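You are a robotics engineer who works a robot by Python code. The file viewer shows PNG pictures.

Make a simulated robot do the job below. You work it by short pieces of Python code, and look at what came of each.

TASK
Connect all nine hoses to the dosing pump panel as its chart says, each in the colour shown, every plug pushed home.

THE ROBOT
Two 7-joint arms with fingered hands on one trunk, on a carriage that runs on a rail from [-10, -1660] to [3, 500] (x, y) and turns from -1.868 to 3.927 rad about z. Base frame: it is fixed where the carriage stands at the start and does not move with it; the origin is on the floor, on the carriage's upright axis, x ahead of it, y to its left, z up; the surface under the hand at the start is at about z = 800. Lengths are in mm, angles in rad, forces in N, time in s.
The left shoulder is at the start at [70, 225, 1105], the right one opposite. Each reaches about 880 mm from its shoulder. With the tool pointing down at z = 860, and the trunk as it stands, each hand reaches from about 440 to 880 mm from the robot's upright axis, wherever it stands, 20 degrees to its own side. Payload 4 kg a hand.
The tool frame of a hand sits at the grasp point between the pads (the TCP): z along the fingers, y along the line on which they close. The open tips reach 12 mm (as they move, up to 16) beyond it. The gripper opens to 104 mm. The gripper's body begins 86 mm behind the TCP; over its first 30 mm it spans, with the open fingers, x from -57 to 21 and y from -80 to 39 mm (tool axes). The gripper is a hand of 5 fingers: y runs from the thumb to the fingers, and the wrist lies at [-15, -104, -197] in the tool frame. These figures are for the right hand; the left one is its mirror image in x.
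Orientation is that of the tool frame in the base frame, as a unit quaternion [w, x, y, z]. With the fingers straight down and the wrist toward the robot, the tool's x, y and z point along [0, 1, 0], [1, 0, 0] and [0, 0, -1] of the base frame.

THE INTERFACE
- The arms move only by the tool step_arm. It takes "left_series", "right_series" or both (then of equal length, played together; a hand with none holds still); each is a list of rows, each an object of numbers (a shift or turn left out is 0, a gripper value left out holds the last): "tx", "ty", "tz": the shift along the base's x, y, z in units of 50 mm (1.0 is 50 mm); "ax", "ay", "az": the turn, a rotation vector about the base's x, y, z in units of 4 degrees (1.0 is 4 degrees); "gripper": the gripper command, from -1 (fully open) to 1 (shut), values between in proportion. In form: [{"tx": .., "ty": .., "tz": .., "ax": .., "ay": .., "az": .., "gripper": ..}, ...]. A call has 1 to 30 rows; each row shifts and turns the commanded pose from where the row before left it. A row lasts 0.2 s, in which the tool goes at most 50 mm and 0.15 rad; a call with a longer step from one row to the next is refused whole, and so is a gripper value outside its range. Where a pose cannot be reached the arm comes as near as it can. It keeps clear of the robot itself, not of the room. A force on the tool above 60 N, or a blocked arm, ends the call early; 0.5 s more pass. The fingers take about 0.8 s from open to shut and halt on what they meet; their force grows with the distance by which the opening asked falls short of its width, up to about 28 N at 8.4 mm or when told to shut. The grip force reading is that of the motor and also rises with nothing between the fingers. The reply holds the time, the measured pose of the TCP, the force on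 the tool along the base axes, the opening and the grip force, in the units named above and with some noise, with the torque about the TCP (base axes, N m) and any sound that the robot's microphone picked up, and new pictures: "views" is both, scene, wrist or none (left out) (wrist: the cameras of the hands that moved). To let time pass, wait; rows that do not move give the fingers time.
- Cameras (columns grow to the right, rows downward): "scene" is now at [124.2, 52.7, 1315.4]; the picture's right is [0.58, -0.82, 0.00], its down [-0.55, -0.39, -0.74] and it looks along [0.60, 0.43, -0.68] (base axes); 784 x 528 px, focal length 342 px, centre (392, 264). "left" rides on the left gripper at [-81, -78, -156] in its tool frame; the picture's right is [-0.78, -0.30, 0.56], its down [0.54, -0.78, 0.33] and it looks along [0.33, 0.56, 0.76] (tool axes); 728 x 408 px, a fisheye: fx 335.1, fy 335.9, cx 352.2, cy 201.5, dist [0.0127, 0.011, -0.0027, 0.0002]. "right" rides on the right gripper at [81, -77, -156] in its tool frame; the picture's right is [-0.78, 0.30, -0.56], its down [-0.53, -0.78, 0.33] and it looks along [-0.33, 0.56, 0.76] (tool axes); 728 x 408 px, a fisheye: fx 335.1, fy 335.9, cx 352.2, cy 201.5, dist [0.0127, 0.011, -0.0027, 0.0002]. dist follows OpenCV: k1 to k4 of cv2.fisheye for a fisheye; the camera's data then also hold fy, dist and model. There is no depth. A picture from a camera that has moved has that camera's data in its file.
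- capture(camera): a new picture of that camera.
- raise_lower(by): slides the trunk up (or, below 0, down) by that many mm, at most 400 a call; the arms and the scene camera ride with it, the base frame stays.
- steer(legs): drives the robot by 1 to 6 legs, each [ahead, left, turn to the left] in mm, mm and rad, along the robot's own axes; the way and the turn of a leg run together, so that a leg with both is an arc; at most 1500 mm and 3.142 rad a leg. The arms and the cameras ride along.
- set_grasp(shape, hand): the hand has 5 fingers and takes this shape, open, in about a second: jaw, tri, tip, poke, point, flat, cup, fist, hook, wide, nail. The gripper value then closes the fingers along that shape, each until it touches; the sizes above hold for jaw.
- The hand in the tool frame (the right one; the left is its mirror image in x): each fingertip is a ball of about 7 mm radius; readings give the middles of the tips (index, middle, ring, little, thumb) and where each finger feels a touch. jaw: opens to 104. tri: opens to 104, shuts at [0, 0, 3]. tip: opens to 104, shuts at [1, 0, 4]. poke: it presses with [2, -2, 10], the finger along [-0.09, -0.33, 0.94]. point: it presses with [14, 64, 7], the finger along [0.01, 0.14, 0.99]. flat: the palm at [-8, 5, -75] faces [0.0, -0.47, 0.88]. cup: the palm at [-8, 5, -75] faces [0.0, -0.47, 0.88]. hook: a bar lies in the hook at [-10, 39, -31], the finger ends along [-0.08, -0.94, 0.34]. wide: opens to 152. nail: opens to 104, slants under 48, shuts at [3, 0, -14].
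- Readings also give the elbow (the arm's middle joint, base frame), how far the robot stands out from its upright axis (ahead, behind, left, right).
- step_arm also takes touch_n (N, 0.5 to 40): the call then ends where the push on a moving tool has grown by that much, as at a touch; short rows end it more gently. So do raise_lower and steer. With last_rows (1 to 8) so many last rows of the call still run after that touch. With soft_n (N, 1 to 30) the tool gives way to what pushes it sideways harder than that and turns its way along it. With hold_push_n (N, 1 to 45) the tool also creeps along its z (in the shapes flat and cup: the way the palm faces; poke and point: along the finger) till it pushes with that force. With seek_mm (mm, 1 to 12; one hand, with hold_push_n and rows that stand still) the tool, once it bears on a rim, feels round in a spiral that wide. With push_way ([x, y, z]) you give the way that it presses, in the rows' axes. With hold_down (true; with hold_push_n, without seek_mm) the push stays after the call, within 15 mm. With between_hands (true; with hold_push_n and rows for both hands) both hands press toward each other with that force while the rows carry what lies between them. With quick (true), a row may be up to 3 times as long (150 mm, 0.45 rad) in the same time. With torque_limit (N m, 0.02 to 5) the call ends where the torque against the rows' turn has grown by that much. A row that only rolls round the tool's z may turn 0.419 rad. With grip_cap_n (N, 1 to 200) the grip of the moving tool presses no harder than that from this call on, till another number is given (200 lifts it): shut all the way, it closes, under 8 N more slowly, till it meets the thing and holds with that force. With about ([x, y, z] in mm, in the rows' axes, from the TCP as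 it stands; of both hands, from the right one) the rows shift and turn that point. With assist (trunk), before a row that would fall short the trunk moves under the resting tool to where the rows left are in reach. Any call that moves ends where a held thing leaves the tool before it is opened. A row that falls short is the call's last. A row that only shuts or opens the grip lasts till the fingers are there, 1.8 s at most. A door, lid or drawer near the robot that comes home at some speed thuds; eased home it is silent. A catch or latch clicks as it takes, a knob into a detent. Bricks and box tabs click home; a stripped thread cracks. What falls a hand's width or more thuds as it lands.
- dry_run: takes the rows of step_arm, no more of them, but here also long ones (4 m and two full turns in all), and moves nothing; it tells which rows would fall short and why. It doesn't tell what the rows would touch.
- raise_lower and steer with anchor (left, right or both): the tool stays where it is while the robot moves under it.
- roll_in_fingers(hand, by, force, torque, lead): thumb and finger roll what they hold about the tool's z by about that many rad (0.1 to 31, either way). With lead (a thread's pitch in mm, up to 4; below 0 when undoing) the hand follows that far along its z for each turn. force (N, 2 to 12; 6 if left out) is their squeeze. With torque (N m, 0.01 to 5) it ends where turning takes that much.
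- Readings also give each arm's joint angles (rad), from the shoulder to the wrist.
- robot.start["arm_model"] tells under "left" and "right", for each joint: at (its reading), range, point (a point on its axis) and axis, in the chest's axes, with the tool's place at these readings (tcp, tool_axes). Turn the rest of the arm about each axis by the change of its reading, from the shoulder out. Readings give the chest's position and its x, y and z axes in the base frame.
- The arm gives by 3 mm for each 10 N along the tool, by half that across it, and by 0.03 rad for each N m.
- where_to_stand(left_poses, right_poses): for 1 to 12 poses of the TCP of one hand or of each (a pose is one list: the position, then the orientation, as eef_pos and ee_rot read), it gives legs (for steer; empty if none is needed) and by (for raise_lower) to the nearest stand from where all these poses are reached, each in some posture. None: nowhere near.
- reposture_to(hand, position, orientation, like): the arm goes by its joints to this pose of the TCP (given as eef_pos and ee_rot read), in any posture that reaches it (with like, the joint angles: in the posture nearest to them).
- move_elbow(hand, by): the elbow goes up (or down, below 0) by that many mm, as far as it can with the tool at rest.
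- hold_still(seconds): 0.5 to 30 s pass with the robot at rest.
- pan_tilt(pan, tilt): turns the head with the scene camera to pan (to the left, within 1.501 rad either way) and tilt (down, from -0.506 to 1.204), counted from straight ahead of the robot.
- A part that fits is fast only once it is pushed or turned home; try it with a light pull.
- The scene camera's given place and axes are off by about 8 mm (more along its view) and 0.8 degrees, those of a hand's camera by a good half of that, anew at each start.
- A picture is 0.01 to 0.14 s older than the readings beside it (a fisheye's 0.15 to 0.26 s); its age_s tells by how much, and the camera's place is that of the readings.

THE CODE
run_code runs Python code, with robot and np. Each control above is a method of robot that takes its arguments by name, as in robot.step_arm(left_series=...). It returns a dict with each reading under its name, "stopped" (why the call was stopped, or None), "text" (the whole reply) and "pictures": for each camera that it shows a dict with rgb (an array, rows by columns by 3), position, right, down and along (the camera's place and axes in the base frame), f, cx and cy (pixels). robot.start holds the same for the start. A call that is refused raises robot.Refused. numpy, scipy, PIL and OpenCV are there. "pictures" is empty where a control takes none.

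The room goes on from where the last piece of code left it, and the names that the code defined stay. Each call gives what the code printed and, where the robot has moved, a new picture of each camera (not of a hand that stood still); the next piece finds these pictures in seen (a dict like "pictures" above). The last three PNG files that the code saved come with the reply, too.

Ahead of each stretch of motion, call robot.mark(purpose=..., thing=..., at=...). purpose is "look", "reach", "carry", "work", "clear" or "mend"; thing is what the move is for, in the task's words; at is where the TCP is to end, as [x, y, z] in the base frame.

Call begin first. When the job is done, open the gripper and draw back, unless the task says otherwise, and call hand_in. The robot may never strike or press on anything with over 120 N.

Request:
begin()

```text
The code runs in /workdir/runs/start0.
time: 0.0
left_eef_pos: [326.4, 439.0, 1381.0]
left_ee_rot: [0.0, 0.707, 0.707, 0.0]
left_ft_force: [0.7, -0.5, -0.4]
left_wrist_torque: [0.0, 0.02, 0.0]
left_gripper_width: 103.6
left_finger_force: 0.1
left_shape: jaw
left_fingertips: [[-6.0, 57.9, 2.9], [11.0, 59.3, 4.0], [27.8, 60.0, -0.3], [42.9, 56.8, -18.8], [0.4, -59.2, 2.2]]
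left_joint angles: [0.297, 2.29, 0.503, 1.314, 2.215, -1.77, 0.119]
left_elbow: [17.3, 474.1, 1329.7]
right_eef_pos: [533.4, 53.5, 1325.3]
right_ee_rot: [0.0, 0.707, 0.707, 0.0]
right_ft_force: [-0.7, 0.2, 0.1]
right_wrist_torque: [-0.03, 0.02, -0.04]
right_gripper_width: 103.7
right_finger_force: 0.0
right_shape: jaw
right_fingertips: [[5.8, 57.6, 3.0], [-10.9, 58.9, 3.5], [-28.0, 59.0, -0.1], [-43.1, 57.3, -19.5], [0.2, -59.0, 2.1]]
right_joint angles: [2.316, -0.017, -1.325, 0.916, -1.641, 1.826, -2.204]
right_elbow: [315.5, -199.4, 1341.6]
trunk travel left (down, up): [-600.0, 340.0]
robot x, y, heading: [2.4, -1.8, 0.002]
stands out: [609.0, 228.0, 720.0, 1881.0]
chest position: [-0.5, 0.5, 1104.8]
chest axes: [[1.0, 0.0, 0.0], [0.0, 1.0, 0.0], [0.0, 0.0, 1.0]]
head pan, tilt: [0.618, 0.744]
at 0 s; pictures: scene, right, left
```

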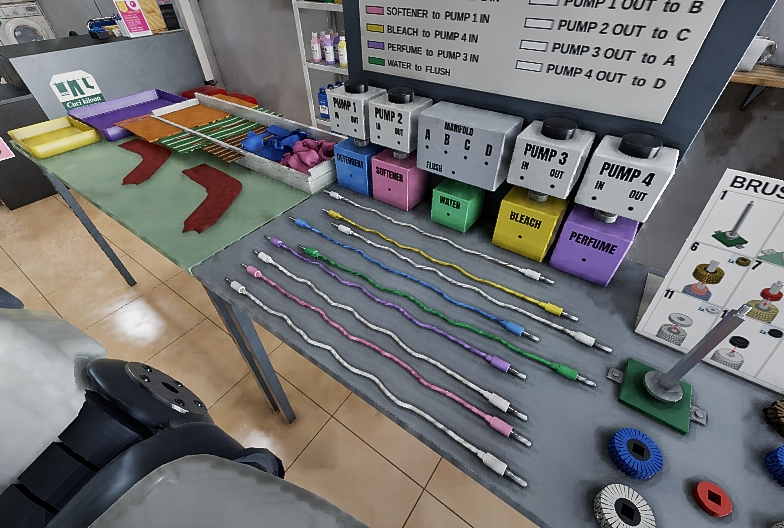

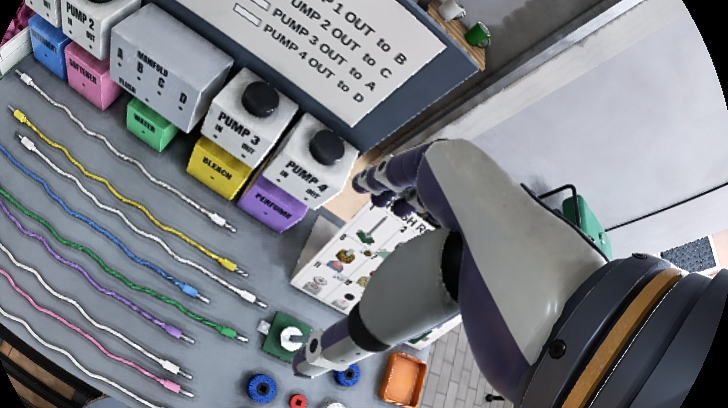

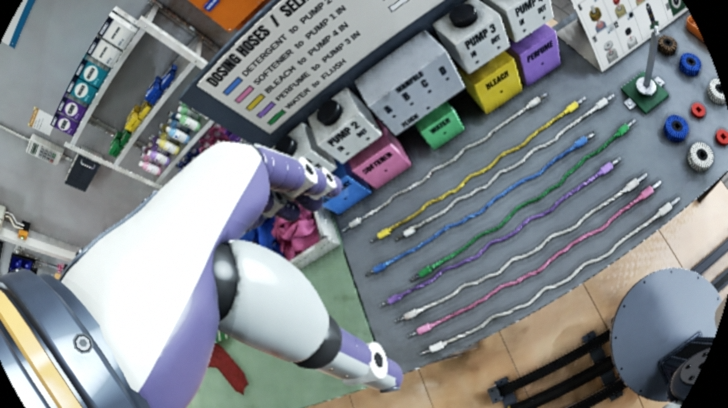

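```python
import numpy as np, cv2, json
from PIL import Image
s=robot.start
print(s.keys())
for k,v in s['pictures'].items():
    print(k,{a:b for a,b in v.items() if a!='rgb'})
print(json.dumps(s['arm_model'],default=lambda x:np.array(x).tolist()))
def save(rgb,name,crop=None,sc=2):
    im=Image.fromarray(np.asarray(rgb).astype(np.uint8))
    if crop: im=im.crop(crop)
    im=im.resize((int(im.width*sc),int(im.height*sc)),Image.LANCZOS); im.save(name)
save(s['pictures']['scene']['rgb'],'a.png',(300,0,740,300),3.5)
save(s['pictures']['left']['rgb'],'b.png',(170,0,600,240),3.5)
save(s['pictures']['right']['rgb'],'c.png',(0,0,450,260),3.5)
```

```text
dict_keys(['stopped', 'text', 'time', 'left_eef_pos', 'left_ee_rot', 'left_ft_force', 'left_wrist_torque', 'left_gripper_width', 'left_finger_force', 'left_shape', 'left_fingertips', 'left_joint angles', 'left_elbow', 'right_eef_pos', 'right_ee_rot', 'right_ft_force', 'right_wrist_torque', 'right_gripper_width', 'right_finger_force', 'right_shape', 'right_fingertips', 'right_joint angles', 'right_elbow', 'trunk travel left (down, up)', 'robot x, y, heading', 'stands out', 'chest position', 'chest axes', 'head pan, tilt', 'pictures', 'arm_model'])
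scene {'position': array([ 124.2,   52.7, 1315.4]), 'right': array([ 0.5787, -0.8155,  0.    ]), 'down': array([-0.5518, -0.3916, -0.7364]), 'along': array([ 0.6005,  0.4262, -0.6766]), 'f': 341.5, 'cx': 392.0, 'cy': 264.0, 'age_s': 0.098}
right {'position': array([ 454.5,  136.1, 1480.6]), 'right': array([ 0.2951, -0.7757,  0.5578]), 'down': array([-0.7784, -0.5338, -0.3305]), 'along': array([ 0.5541, -0.3367, -0.7613]), 'f': 335.1, 'cx': 352.2, 'cy': 201.5, 'fy': 335.9, 'dist': array([ 0.0127,  0.011 , -0.0027,  0.0002]), 'model': 'fisheye', 'age_s': 0.153}
left {'position': array([ 248.6,  357.1, 1536.5]), 'right': array([-0.2964, -0.7757, -0.5573]), 'down': array([-0.7762,  0.5356, -0.3328]), 'along': array([ 0.5566,  0.3338, -0.7608]), 'f': 335.1, 'cx': 352.2, 'cy': 201.5, 'fy': 335.9, 'dist': array([ 0.0127,  0.011 , -0.0027,  0.0002]), 'model': 'fisheye', 'age_s': 0.169}
{"left": {"at": [0.2974, 2.2904, 0.50283, 1.31441, 2.21517, -1.76924, 0.11868], "range": [[-1.15192, 2.96706], [-0.40143, 2.56563], [-2.56563, 2.56563], [0.03491, 2.51327], [-2.86234, 2.86234], [-2.00713, 2.00713], [-3.00197, 3.00197]], "point": [[70.0, 155.0, 0.0], [70.0, 225.0, 0.0], [50.3, 301.7, 64.3], [18.9, 474.4, 226.3], [78.9, 478.6, 311.6], [222.2, 453.2, 473.3], [255.3, 453.2, 429.4]], "axis": [[0.0, -1.0, 0.0], [0.9561, 0.0, 0.2931], [0.1932, -0.7521, -0.6301], [0.6539, 0.5775, -0.4888], [-0.6586, 0.1165, -0.7434], [-0.0951, -0.9929, -0.0713], [-0.6019, 0.0003, 0.7986]], "slides": [false, false, false, false, false, false, false], "tcp": [326.7, 438.2, 276.1], "tool_axes": [[0.0006, 1.0, 0.0001], [1.0, -0.0006, 0.0001], [0.0001, 0.0001, -1.0]]}, "right": {"at": [2.3157, -0.01763, -1.32523, 0.9163, -1.64061, 1.82527, -2.204], "range": [[-1.15192, 2.96706], [-0.40143, 2.56563], [-2.56563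, 2.56563], [0.03491, 2.51327], [-2.86234, 2.86234], [-2.00713, 2.00713], [-3.00197, 3.00197]], "point": [[70.0, -155.0, 0.0], [70.0, -225.0, 0.0], [144.9, -223.2, 69.1], [316.3, -199.6, 233.8], [361.5, -131.3, 298.4], [428.3, 38.5, 417.0], [461.3, 38.5, 373.1]], "axis": [[0.0, -1.0, 0.0], [0.678, 0.0, -0.7351], [0.735, 0.0176, 0.6779], [-0.6545, -0.2431, 0.7159], [0.3067, 0.7801, 0.5453], [-0.6438, 0.592, -0.4849], [0.6013, -0.0006, -0.799]], "slides": [false, false, false, false, false, false, false], "tcp": [532.6, 53.4, 219.7], "tool_axes": [[0.0006, 1.0, -0.0003], [1.0, -0.0006, -0.0007], [-0.0007, -0.0003, -1.0]]}}
at 0 s; pictures: a.png, b.png, c.png
```

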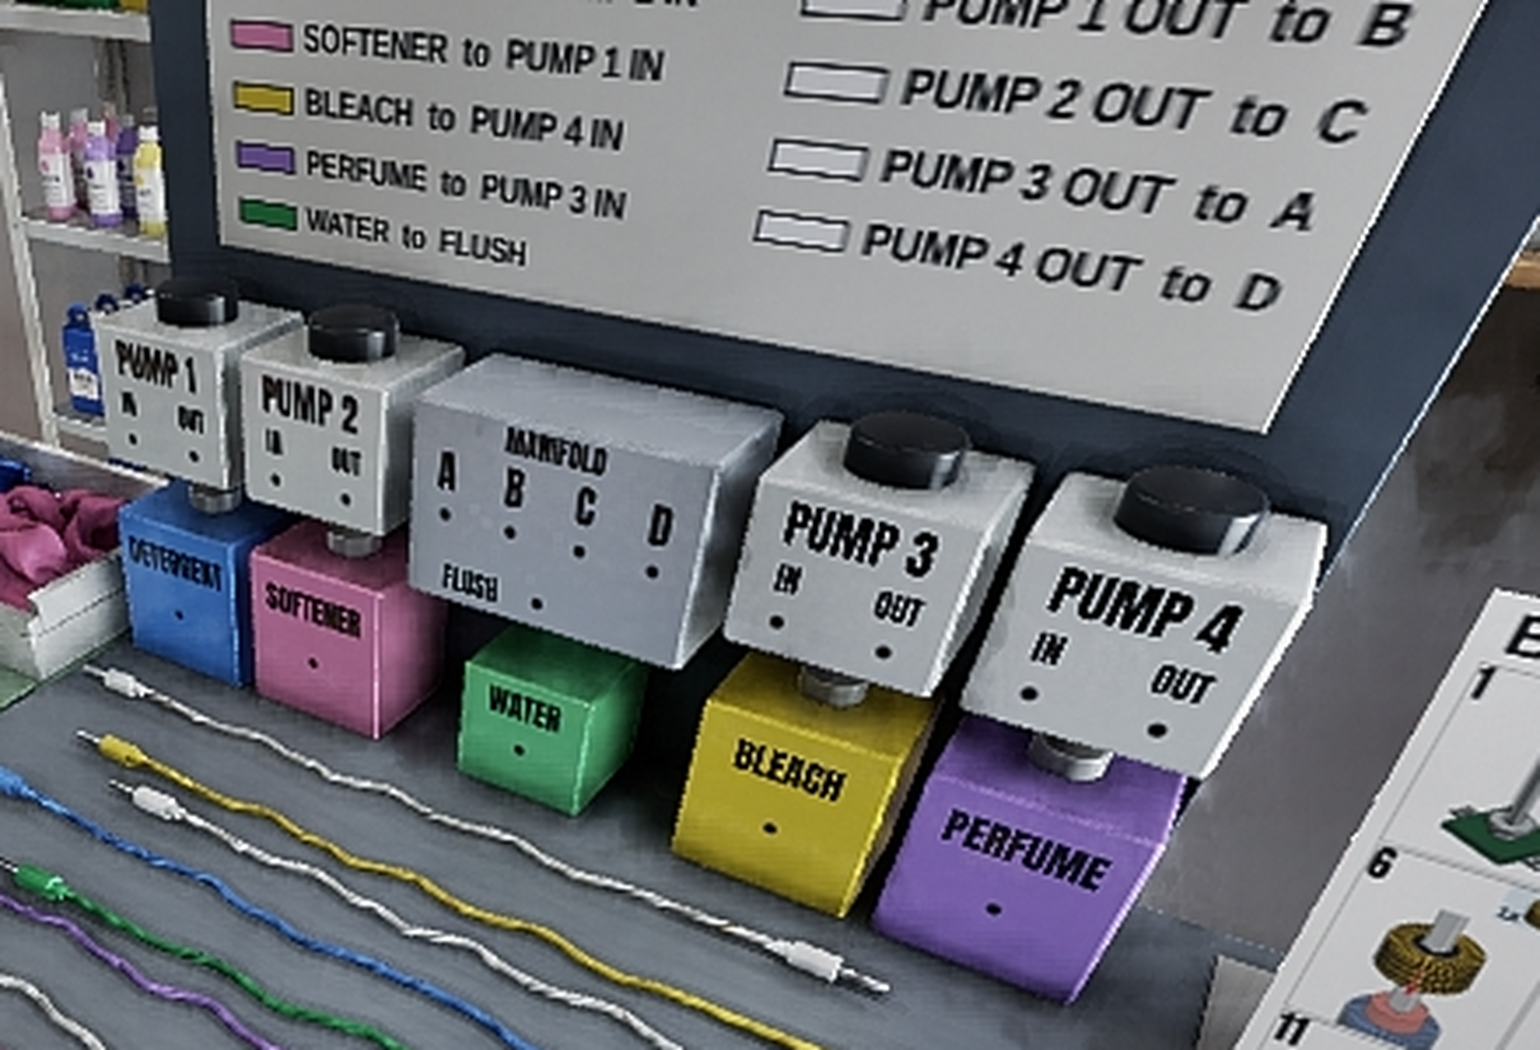

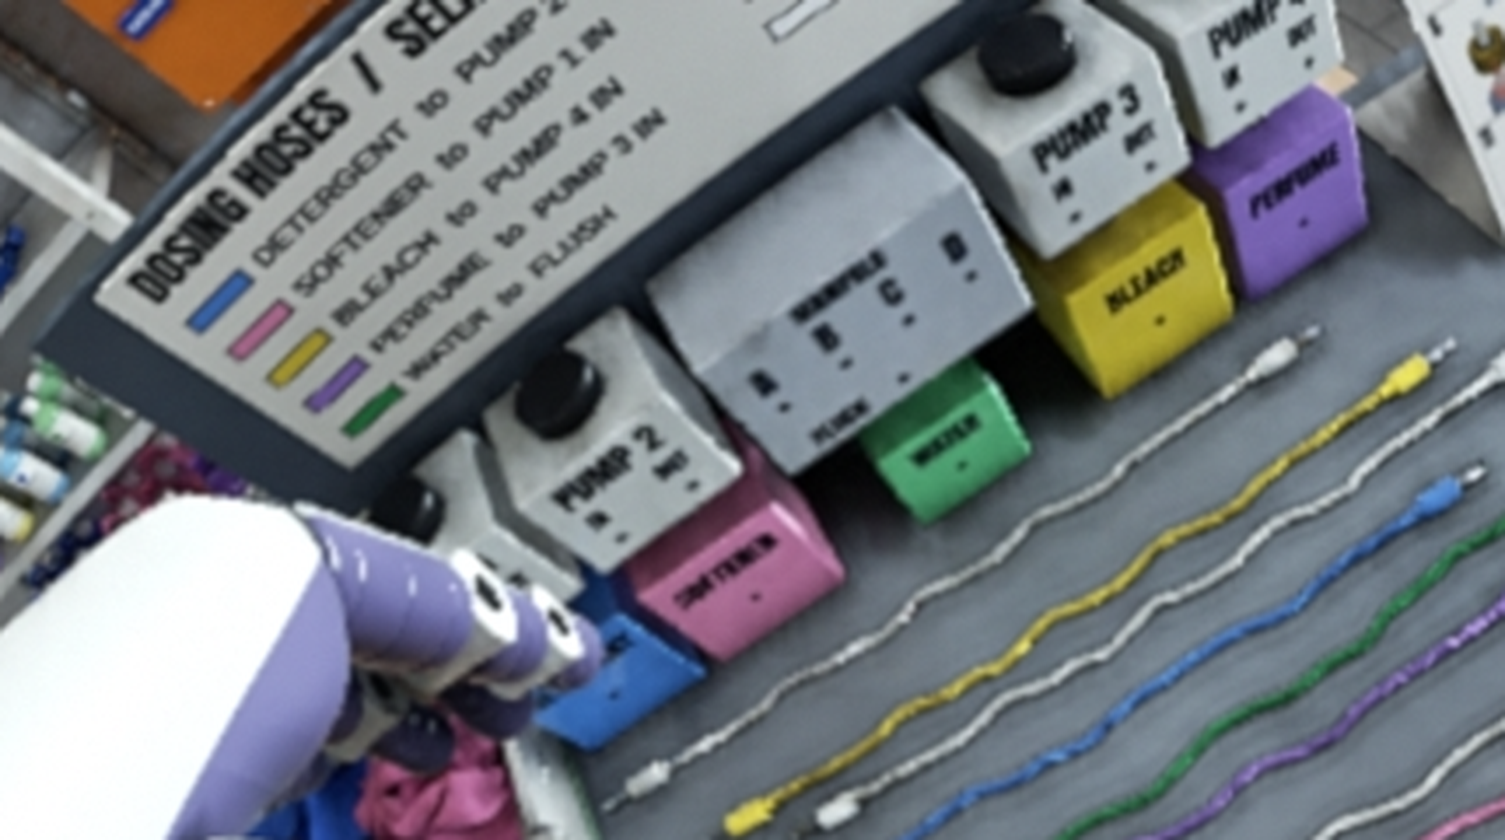

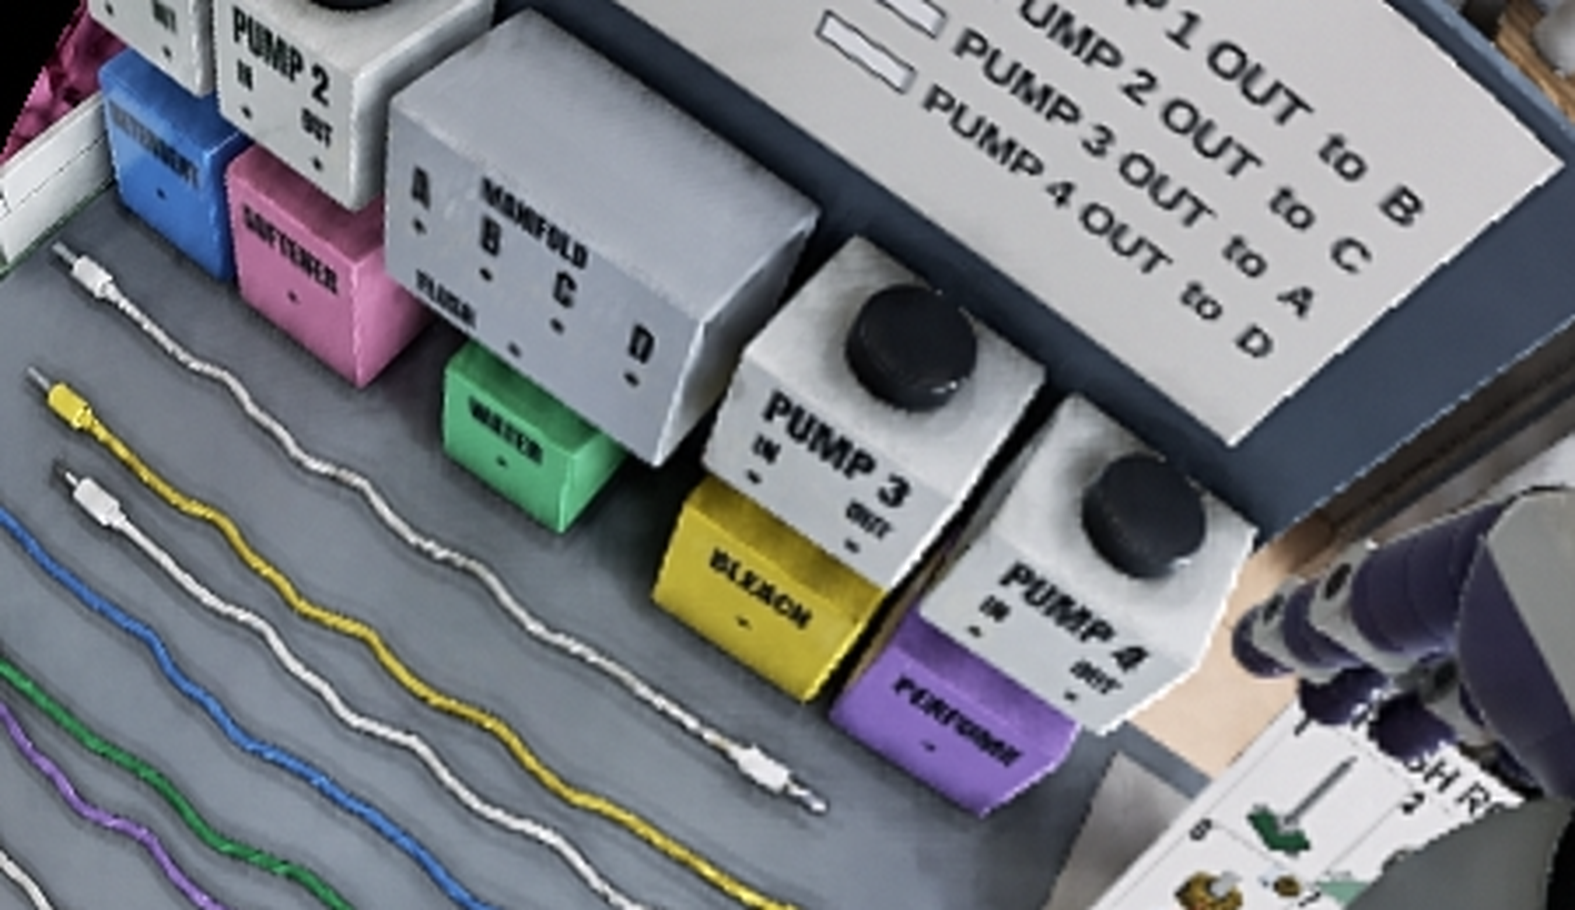

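```python
from scipy.spatial.transform import Rotation as Rot
from scipy.optimize import least_squares
def camR(c): return np.array([c['right'],c['down'],c['along']],float).T
def ray_c(c,u,v):
    if c.get('model')=='fisheye':
        K=np.array([[c['f'],0,c['cx']],[0,c['fy'],c['cy']],[0,0,1]])
        x=(u-c['cx'])/c['f']; y=(v-c['cy'])/c['fy']; td=np.hypot(x,y); th=td; k=c['dist']
        for i in range(10):
            f=th*(1+k[0]*th**2+k[1]*th**4+k[2]*th**6+k[3]*th**8)-td
            th-=f/(1+3*k[0]*th**2+5*k[1]*th**4+7*k[2]*th**6+9*k[3]*th**8)
        s_=np.sin(th)/max(td,1e-9)
        return np.array([x*s_,y*s_,np.cos(th)])
    d=np.array([(u-c['cx'])/c['f'],(v-c['cy'])/c['f'],1]); return d/np.linalg.norm(d)
def ray(c,u,v): return np.array(c['position'],float),camR(c)@ray_c(c,u,v)
def proj_c(c,p):
    p=np.atleast_2d(p)
    if c.get('model')=='fisheye':
        r=np.hypot(p[:,0],p[:,1]); th=np.arctan2(r,p[:,2]); k=c['dist']
        td=th*(1+k[0]*th**2+k[1]*th**4+k[2]*th**6+k[3]*th**8); s_=td/np.maximum(r,1e-9)
        return np.stack([c['cx']+c['f']*p[:,0]*s_,c['cy']+c['fy']*p[:,1]*s_],1)
    return np.stack([c['cx']+c['f']*p[:,0]/p[:,2],c['cy']+c['f']*p[:,1]/p[:,2]],1)
def proj(c,P):
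    P=np.asarray(P,float); o=proj_c(c,(np.atleast_2d(P)-c['position'])@camR(c))
    return o[0] if P.ndim==1 else o
def onplane(c,u,v,ax,val):
    o,d=ray(c,u,v); return o+d*(val-o[ax])/d[ax]
def tri(obs):
    A=np.zeros((3,3));b=np.zeros(3)
    for c,u,v in obs:
        o,d=ray(c,u,v); M=np.eye(3)-np.outer(d,d); A+=M;b+=M@o
    P=np.linalg.solve(A,b)
    return P,[np.round(proj(c,P)-[u,v],1) for c,u,v in obs]
np.set_printoptions(precision=1,suppress=True,linewidth=160)
S0,L0,R0=[s['pictures'][k] for k in('scene','left','right')]
def z(x0,y0,sc,u,v): return (x0+(u+0.5)/sc-0.5,y0+(v+0.5)/sc-0.5)
hs={'1I':(133,438),'1O':(194,456),'2I':(275,479),'2O':(345,499),'A':(445,514),'B':(510,532),'C':(579,551),'D':(652,571),'F':(537,603),'3I':(776,622),'3O':(883,652),'4I':(1029,693),'4O':(1157,730),'DET':(179,614),'SOF':(313,663),'WAT':(518,750),'BLE':(769,828),'PER':(993,909)}
hl={'2I':(621,537),'2O':(692,485),'A':(783,407),'B':(846,363),'C':(908,319),'D':(971,276),'F':(903,377),'3I':(1075,216),'3O':(1150,166),'4I':(1241,106),'4O':(1309,62),'DET':(614,694),'SOF':(755,597),'WAT':(962,466),'BLE':(1160,320),'PER':(1304,222)}
hr={'1O':(167,51),'2I':(247,112),'2O':(318,164),'A':(420,226),'B':(486,274),'C':(557,326),'D':(631,380),'F':(515,350),'3I':(754,477),'3O':(852,546),'4I':(976,631),'4O':(1071,696),'DET':(161,193),'SOF':(293,296),'WAT':(502,461),'BLE':(743,622),'PER':(928,747)}
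for k in hs:
    obs=[(S0,*z(300,0,3.5,*hs[k]))]
    if k in hl: obs.append((L0,*z(170,0,3.5,*hl[k])))
    if k in hr: obs.append((R0,*z(0,0,3.5,*hr[k])))
    if len(obs)>1: print(k,*tri(obs))
save(S0['rgb'],'a.png',(200,170,420,310),7)
save(S0['rgb'],'b.png',(440,250,640,500),5)
save(L0['rgb'],'c.png',(320,70,700,370),4)
```

```text
1O [774.  630.  982.2] [array([-0.6, -0.4]), array([0.7, 0.4])]
2I [781.7 565.6 976. ] [array([-1.5,  0.4]), array([ 2. , -0.2]), array([ 0.9, -2.7])]
2O [780.5 504.3 976.7] [array([-1.4,  0.6]), array([ 2.1, -0.3]), array([ 0.7, -2.8])]
A [778.3 423.9 987.3] [array([-1.3,  0.6]), array([ 2. , -0.2]), array([ 0.6, -2.8])]
B [775.4 374.5 989.4] [array([-1.2,  0.5]), array([ 1.8, -0.1]), array([ 0.7, -2.3])]
C [773.4 325.8 990.9] [array([-1.1,  0.5]), array([ 1.9, -0. ]), array([ 0.5, -2.5])]
D [770.7 277.2 992.6] [array([-1. ,  0.6]), array([ 1.8, -0.1]), array([ 0.3, -2.5])]
F [773.9 349.6 949. ] [array([-1.3,  0.5]), array([ 1.9, -0.2]), array([ 0.5, -2.5])]
3I [769.2 199.2 984.9] [array([-0.7,  0.5]), array([1.7, 0. ]), array([ 0.1, -2.3])]
3O [766.6 139.6 986.9] [array([-0.7,  0.5]), array([ 1.6, -0.1]), array([-0.1, -2.2])]
4I [763.6  65.5 989.4] [array([-0.3,  0.4]), array([ 1.4, -0.1]), array([-0.4, -1.9])]
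4O [762.1   7.1 990.1] [array([-0.5,  0.4]), array([ 1.4, -0.2]), array([-0.4, -1.8])]
DET [783.5 673.9 836.9] [array([-2.2,  0.6]), array([ 2., -1.]), array([ 0.8, -2.4])]
SOF [779.6 534.3 840. ] [array([-2.1,  0.7]), array([ 2., -1.]), array([ 0.7, -2.4])]
WAT [773.  350.3 835.8] [array([-1.7,  0.8]), array([ 1.8, -0.9]), array([ 0.3, -2.2])]
BLE [766.5 169.9 852.3] [array([-1.4,  0.8]), array([ 1.8, -0.7]), array([-0.1, -2.2])]
PER [761.1  37.4 857.5] [array([-1.6,  0.5]), array([ 1.7, -0.5]), array([ 0.1, -1.9])]
at 0 s; pictures: a.png, b.png, c.png
```

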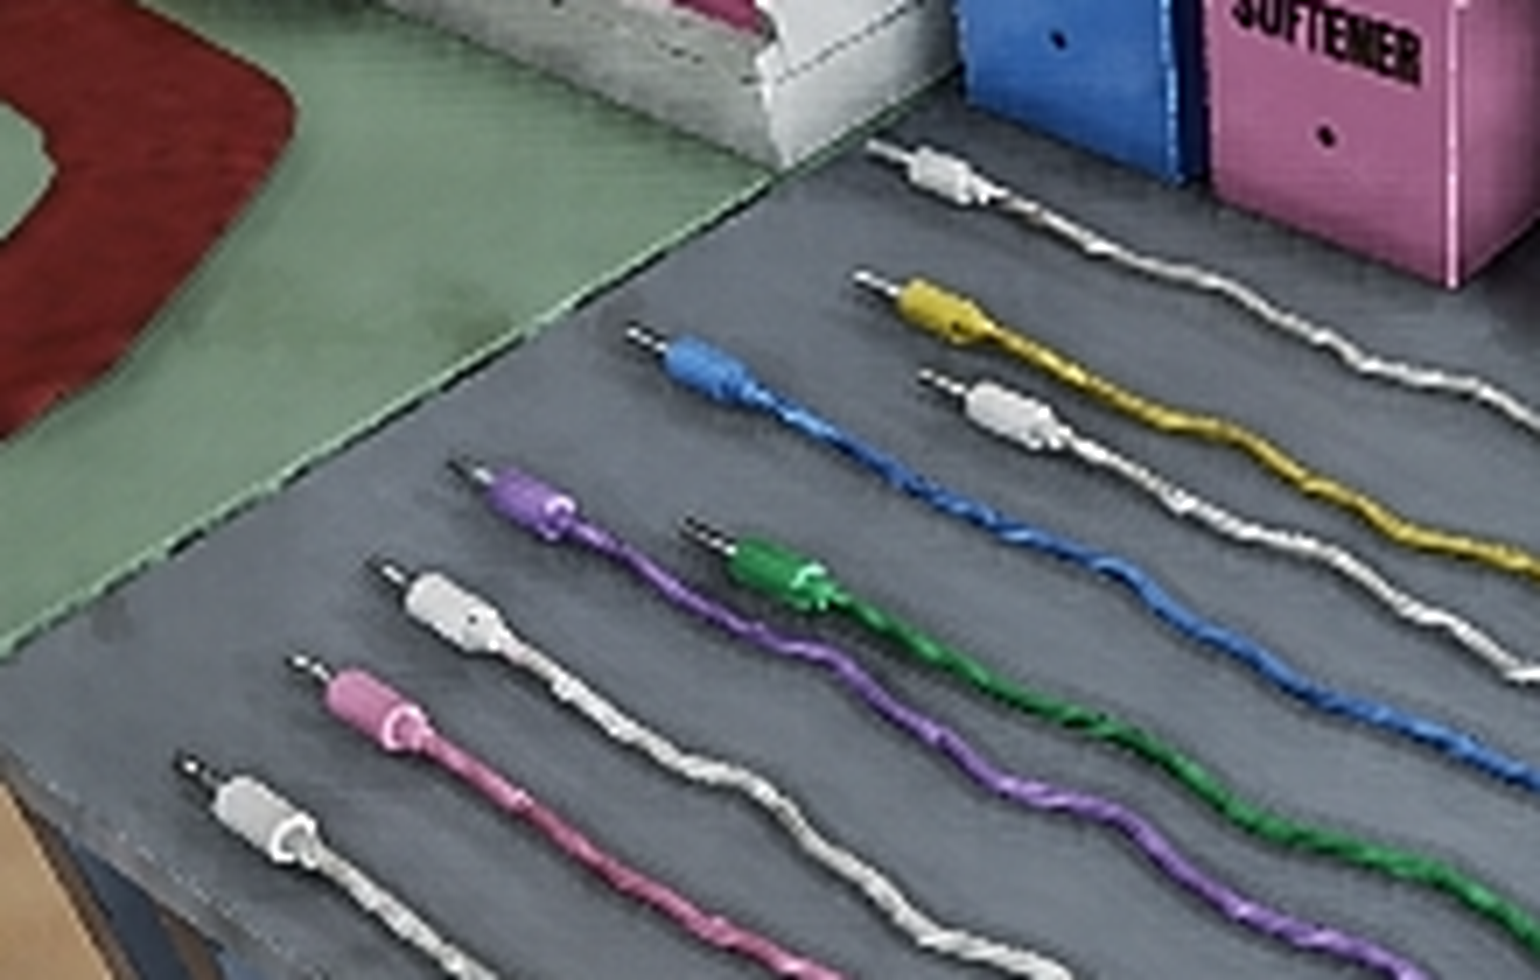

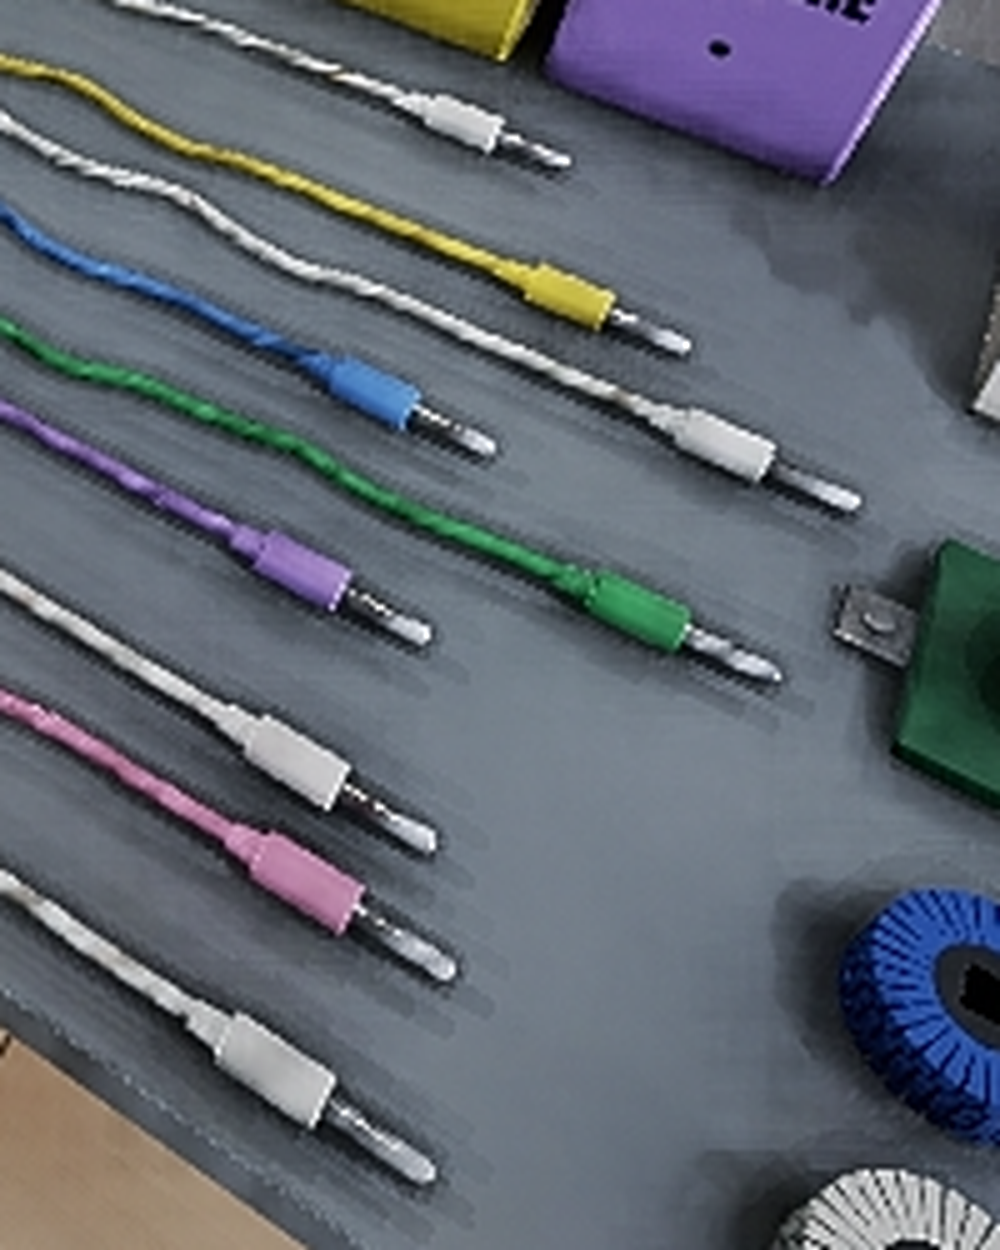

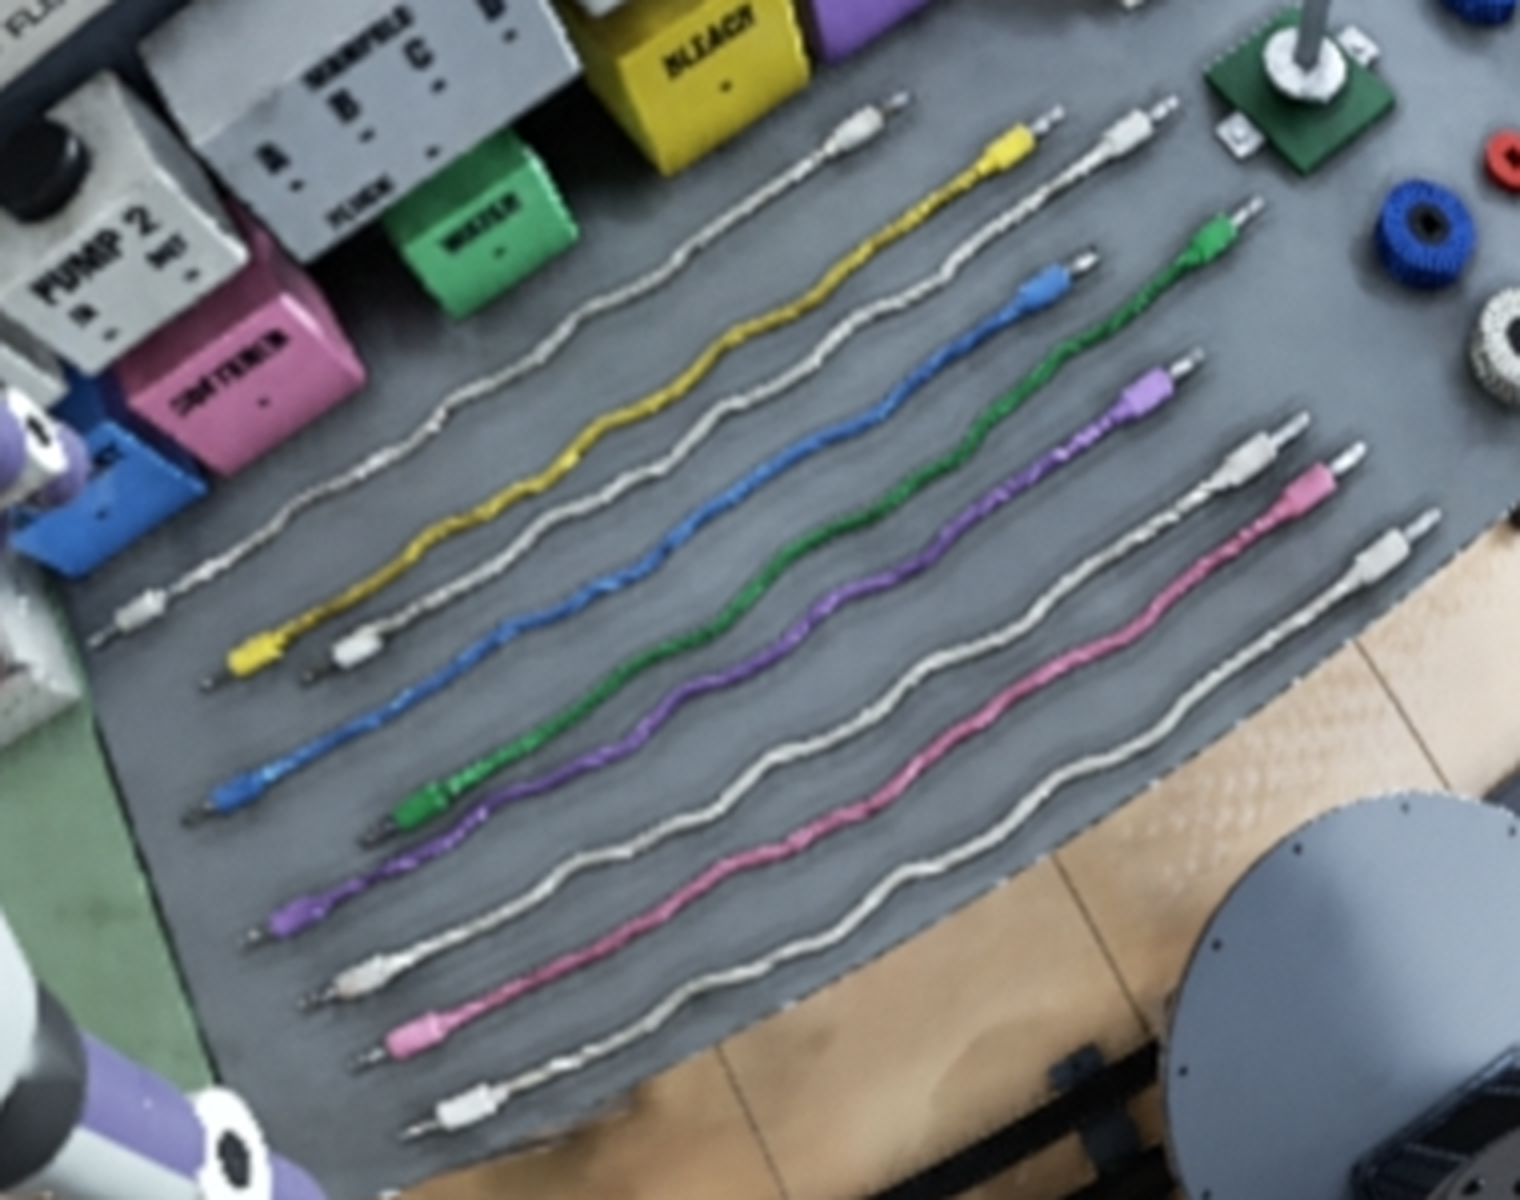

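```python
names=['W1','YE','W2','BL','GR','PU','W3','PK','W4']
# body centres, pin tips
sL=[(942,176),(937,308),(1005,412),(703,367),(775,573),(528,501),(450,610),(373,710),(262,817)]
sLt=[(868,147),(855,277),(920,374),(628,333),(686,527),(450,465),(376,566),(288,659),(178,762)]
sR=[(462,123),(568,296),(724,445),(373,395),(638,612),(303,571),(296,763),(306,884),(276,1070)]
sRt=[(571,161),(691,347),(861,503),(496,449),(783,678),(432,635),(438,845),(456,973),(436,1177)]
lL=[(140,611),(254,655),(355,649),(236,793),(418,808),(295,917),(361,978),(414,1037),(466,1106)]
lR=[(858,127),(1009,147),(1128,131),(1045,286),(1213,238),(1147,392),(1251,457),(1309,491),(1382,557)]
for i,n in enumerate(names):
    a=z(200,170,7,*sL[i]); b=z(320,70,4,*lL[i]); c=z(440,250,5,*sR[i]); d=z(320,70,4,*lR[i])
    print(n,'L',tri([(S0,*a),(L0,*b)])[0],onplane(S0,*a,2,808),onplane(L0,*b,2,808),'tip',onplane(S0,*z(200,170,7,*sLt[i]),2,808),'| R',tri([(S0,*c),(L0,*d)])[0],onplane(S0,*c,2,808),onplane(L0,*d,2,808),'tip',onplane(S0,*z(440,250,5,*sRt[i]),2,808))
# plug dims from nearest plug
pts={'tip':(436,1177),'sh_a':(336,1078),'sh_b':(314,1126),'rear_a':(238,1014),'rear_b':(214,1062),'relief':(192,1015)}
for k,v in pts.items(): print(k,onplane(S0,*z(440,250,5,*v),2,808))
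for k,v in {'post_base':(665,385),'brushblue':(637,450),'tabl':(190,270),'tabr':(500,505),'sign_bl':(634,333),'tray':(312,195)}.items(): print(k,onplane(S0,*v,2,800))
print('post top',tri([(S0,745,310),(L0,651,8)]))
```

```text
W1 L [737.5 701.4 784.7] [715.5 672.3 808. ] [718.  692.4 808. ] tip [714.7 712.4 808. ] | R [720.3 112.6 805.4] [720.7 110.9 808. ] [716.  115.5 808. ] tip [724.5  66.5 808. ]
YE L [656.7 631.2 790.1] [644.9 610.2 808. ] [641.2 627.1 808. ] tip [642.3 649.7 808. ] | R [644.8  48.  809.2] [650.   46.1 808. ] [642.6  50.2 808. ] tip [651.6   1.3 808. ]
W2 L [621.8 566.2 789.4] [610.7 546.4 808. ] [606.6 563.7 808. ] tip [610.2 586.6 808. ] | R [604.5 -16.8 812.9] [612.5 -19.3 808. ] [604.5 -16.8 808. ] tip [614.7 -63.5 808. ]
BL L [579.  680.  787.4] [567.9 653.6 808. ] [563.7 673.8 808. ] tip [566.9 692.  808. ] | R [558.5  91.8 807.5] [561.5  90.2 808. ] [555.6  94.2 808. ] tip [564.   46.2 808. ]
GR L [509.2 571.6 787.6] [501.  549.4 808. ] [495.8 568.7 808. ] tip [500.7 590.7 808. ] | R [519.4  -8.9 813.2] [527.5 -12.  808. ] [518.2  -8.3 808. ] tip [530.3 -55.7 808. ]
PU L [486.8 672.5 786.5] [479.4 644.6 808. ] [472.8 666.7 808. ] tip [477.1 682.  808. ] | R [471.7  85.2 811.2] [478.4  83.1 808. ] [469.   87.3 808. ] tip [480.5  40.1 808. ]
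W3 L [432.  646.1 788.4] [427.6 621.3 808. ] [420.2 641.6 808. ] tip [427.8 658.6 808. ] | R [407.   61.5 814.4] [414.8  59.3 808. ] [404.8  61.9 808. ] tip [415.5  15.6 808. ]
PK L [386.  629.  787.4] [383.4 603.2 808. ] [374.5 624.9 808. ] tip [382.9 644.  808. ] | R [373.8  45.9 815.3] [382.4  42.9 808. ] [370.8  46.4 808. ] tip [383.6  -0.6 808. ]
W4 L [335.1 614.4 790.6] [335.5 592.4 808. ] [325.4 611.7 808. ] tip [335.1 632.3 808. ] | R [322.8  34.1 816.4] [331.5  30.6 808. ] [318.9  34.3 808. ] tip [331.8 -12.9 808. ]
tip [331.8 -12.9 808. ]
sh_a [338.9  16.8 808. ]
sh_b [324.7  17.2 808. ]
rear_a [338.5  44.7 808. ]
rear_b [323.6  45.  808. ]
relief [331.   54.8 808. ]
post_base [ 601.2 -147.7  800. ]
brushblue [ 466.2 -125.3  800. ]
tabl [309.9 726.7 800. ]
tabr [294.    6.1 800. ]
sign_bl [685.6 -91.4 800. ]
tray [687.1 732.7 800. ]
post top (array([ 591.6, -150.6, 1010.4]), [array([19.1, -6.5]), array([-1.4,  8.6])])
at 0 s; pictures: none, as the robot has not moved
```

```python
robot.mark(purpose="reach",thing="hose plug",at=[533,53,1325])
r=robot.set_grasp(shape='tip',hand='right')
print(r['text'])
c=robot.capture(camera='right')
save(c['pictures']['right']['rgb'],'a.png',(250,80,620,408),3.5)
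```

```text
time: 0.9
left_eef_pos: [326.3, 439.0, 1381.0]
left_ee_rot: [0.0, 0.707, 0.707, 0.0]
left_ft_force: [0.1, -0.7, 0.6]
left_wrist_torque: [0.01, 0.01, -0.01]
left_gripper_width: 103.6
left_finger_force: 0.1
left_shape: jaw
left_fingertips: [[-6.0, 57.9, 2.9], [11.0, 59.3, 4.0], [27.8, 60.0, -0.3], [42.9, 56.8, -18.8], [0.4, -59.2, 2.2]]
left_joint angles: [0.297, 2.29, 0.503, 1.314, 2.215, -1.77, 0.119]
left_elbow: [17.3, 474.1, 1329.7]
right_eef_pos: [533.3, 53.5, 1325.3]
right_ee_rot: [0.0, 0.707, 0.707, 0.0]
right_ft_force: [0.0, 0.4, 0.4]
right_wrist_torque: [0.0, -0.01, 0.01]
right_gripper_width: 102.9
right_finger_force: 0.0
right_shape: tip
right_fingertips: [[0.8, 57.9, 3.5], [-9.0, -2.1, -42.7], [-24.4, -8.3, -49.4], [-36.8, -9.4, -56.5], [0.2, -59.0, 2.1]]
right_joint angles: [2.316, -0.017, -1.325, 0.916, -1.641, 1.826, -2.204]
right_elbow: [315.5, -199.4, 1341.6]
trunk travel left (down, up): [-600.0, 340.0]
robot x, y, heading: [2.4, -1.8, 0.002]
stands out: [599.0, 228.0, 720.0, 1881.0]
chest position: [-0.5, 0.5, 1104.8]
chest axes: [[1.0, 0.0, 0.0], [0.0, 1.0, 0.0], [0.0, 0.0, 1.0]]
head pan, tilt: [0.618, 0.744]
at 1 s; pictures: scene, a.png
```

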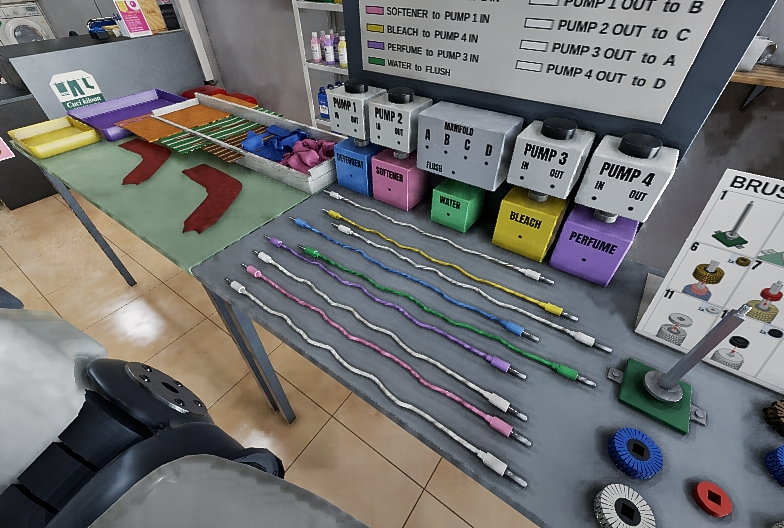

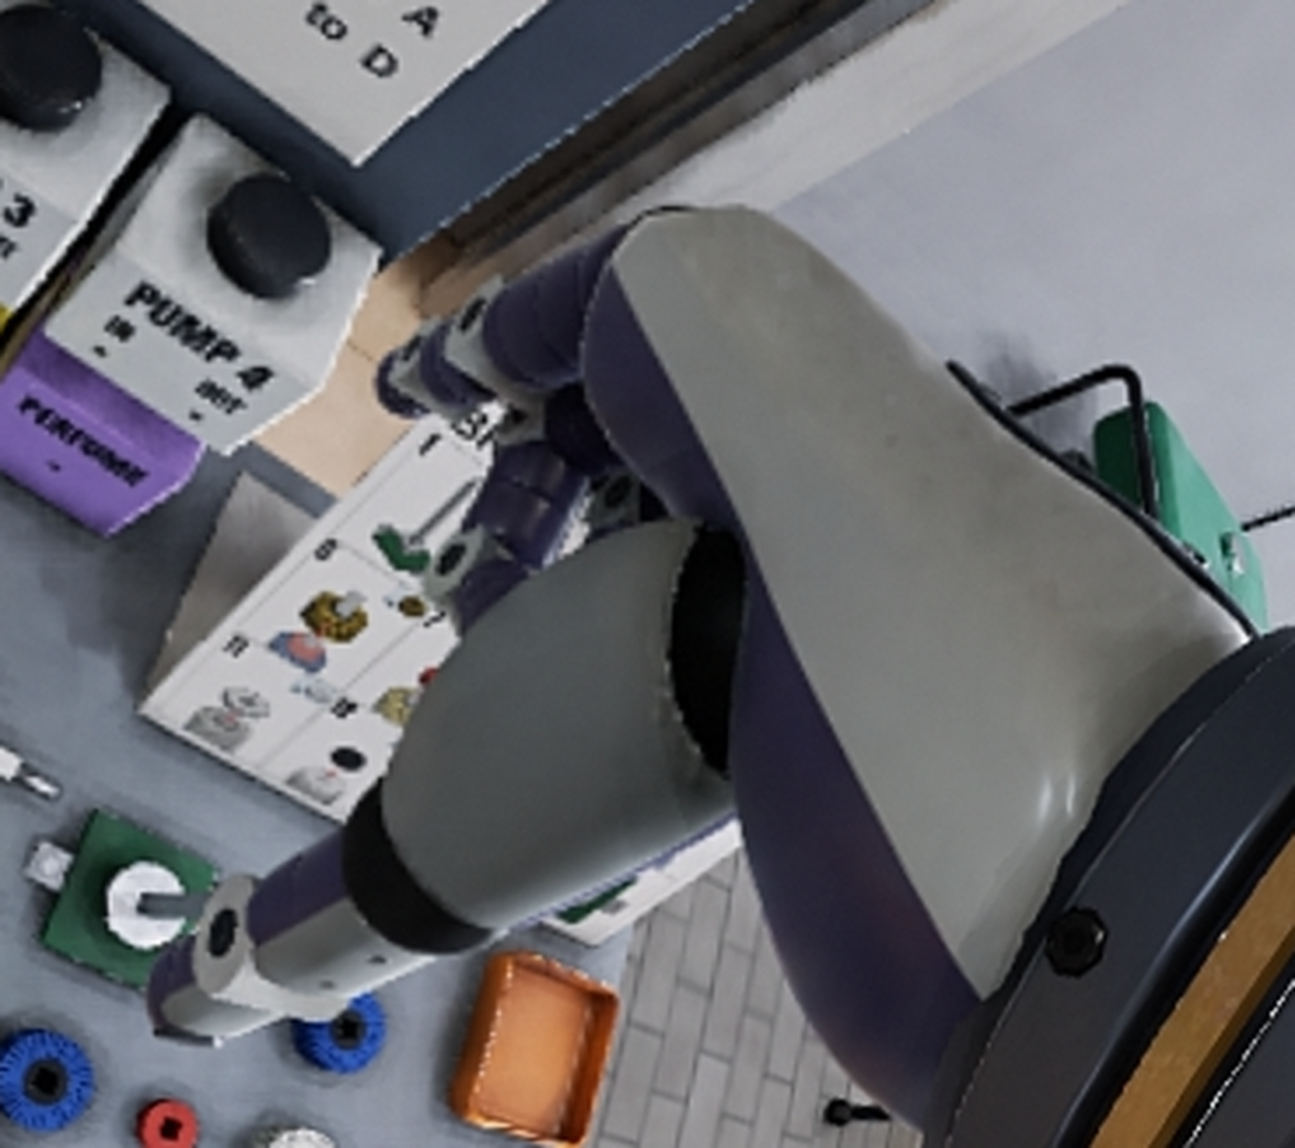

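```python
robot.mark(purpose="look",thing="chart and dosing pump panel",at=[533,53,1325])
r=robot.pan_tilt(pan=0.25,tilt=0.1)
S1=r['pictures']['scene']; r1=r
print({a:b for a,b in S1.items() if a!='rgb'})
print(proj(S1,np.array(r['right_eef_pos'])))
u,v=proj(S1,np.array(r['right_eef_pos']))
save(S1['rgb'],'a.png',(int(u-150),0,int(u+130),int(v+40)),4.5)
```

```text
{'position': array([ 149.3,   25.5, 1379.9]), 'right': array([ 0.2, -1. ,  0. ]), 'down': array([-0.1, -0. , -1. ]), 'along': array([ 1. ,  0.2, -0.1]), 'f': 341.5, 'cx': 392.0, 'cy': 264.0, 'age_s': 0.105}
[452.9 278.9]
at 2 s; pictures: scene, a.png
```

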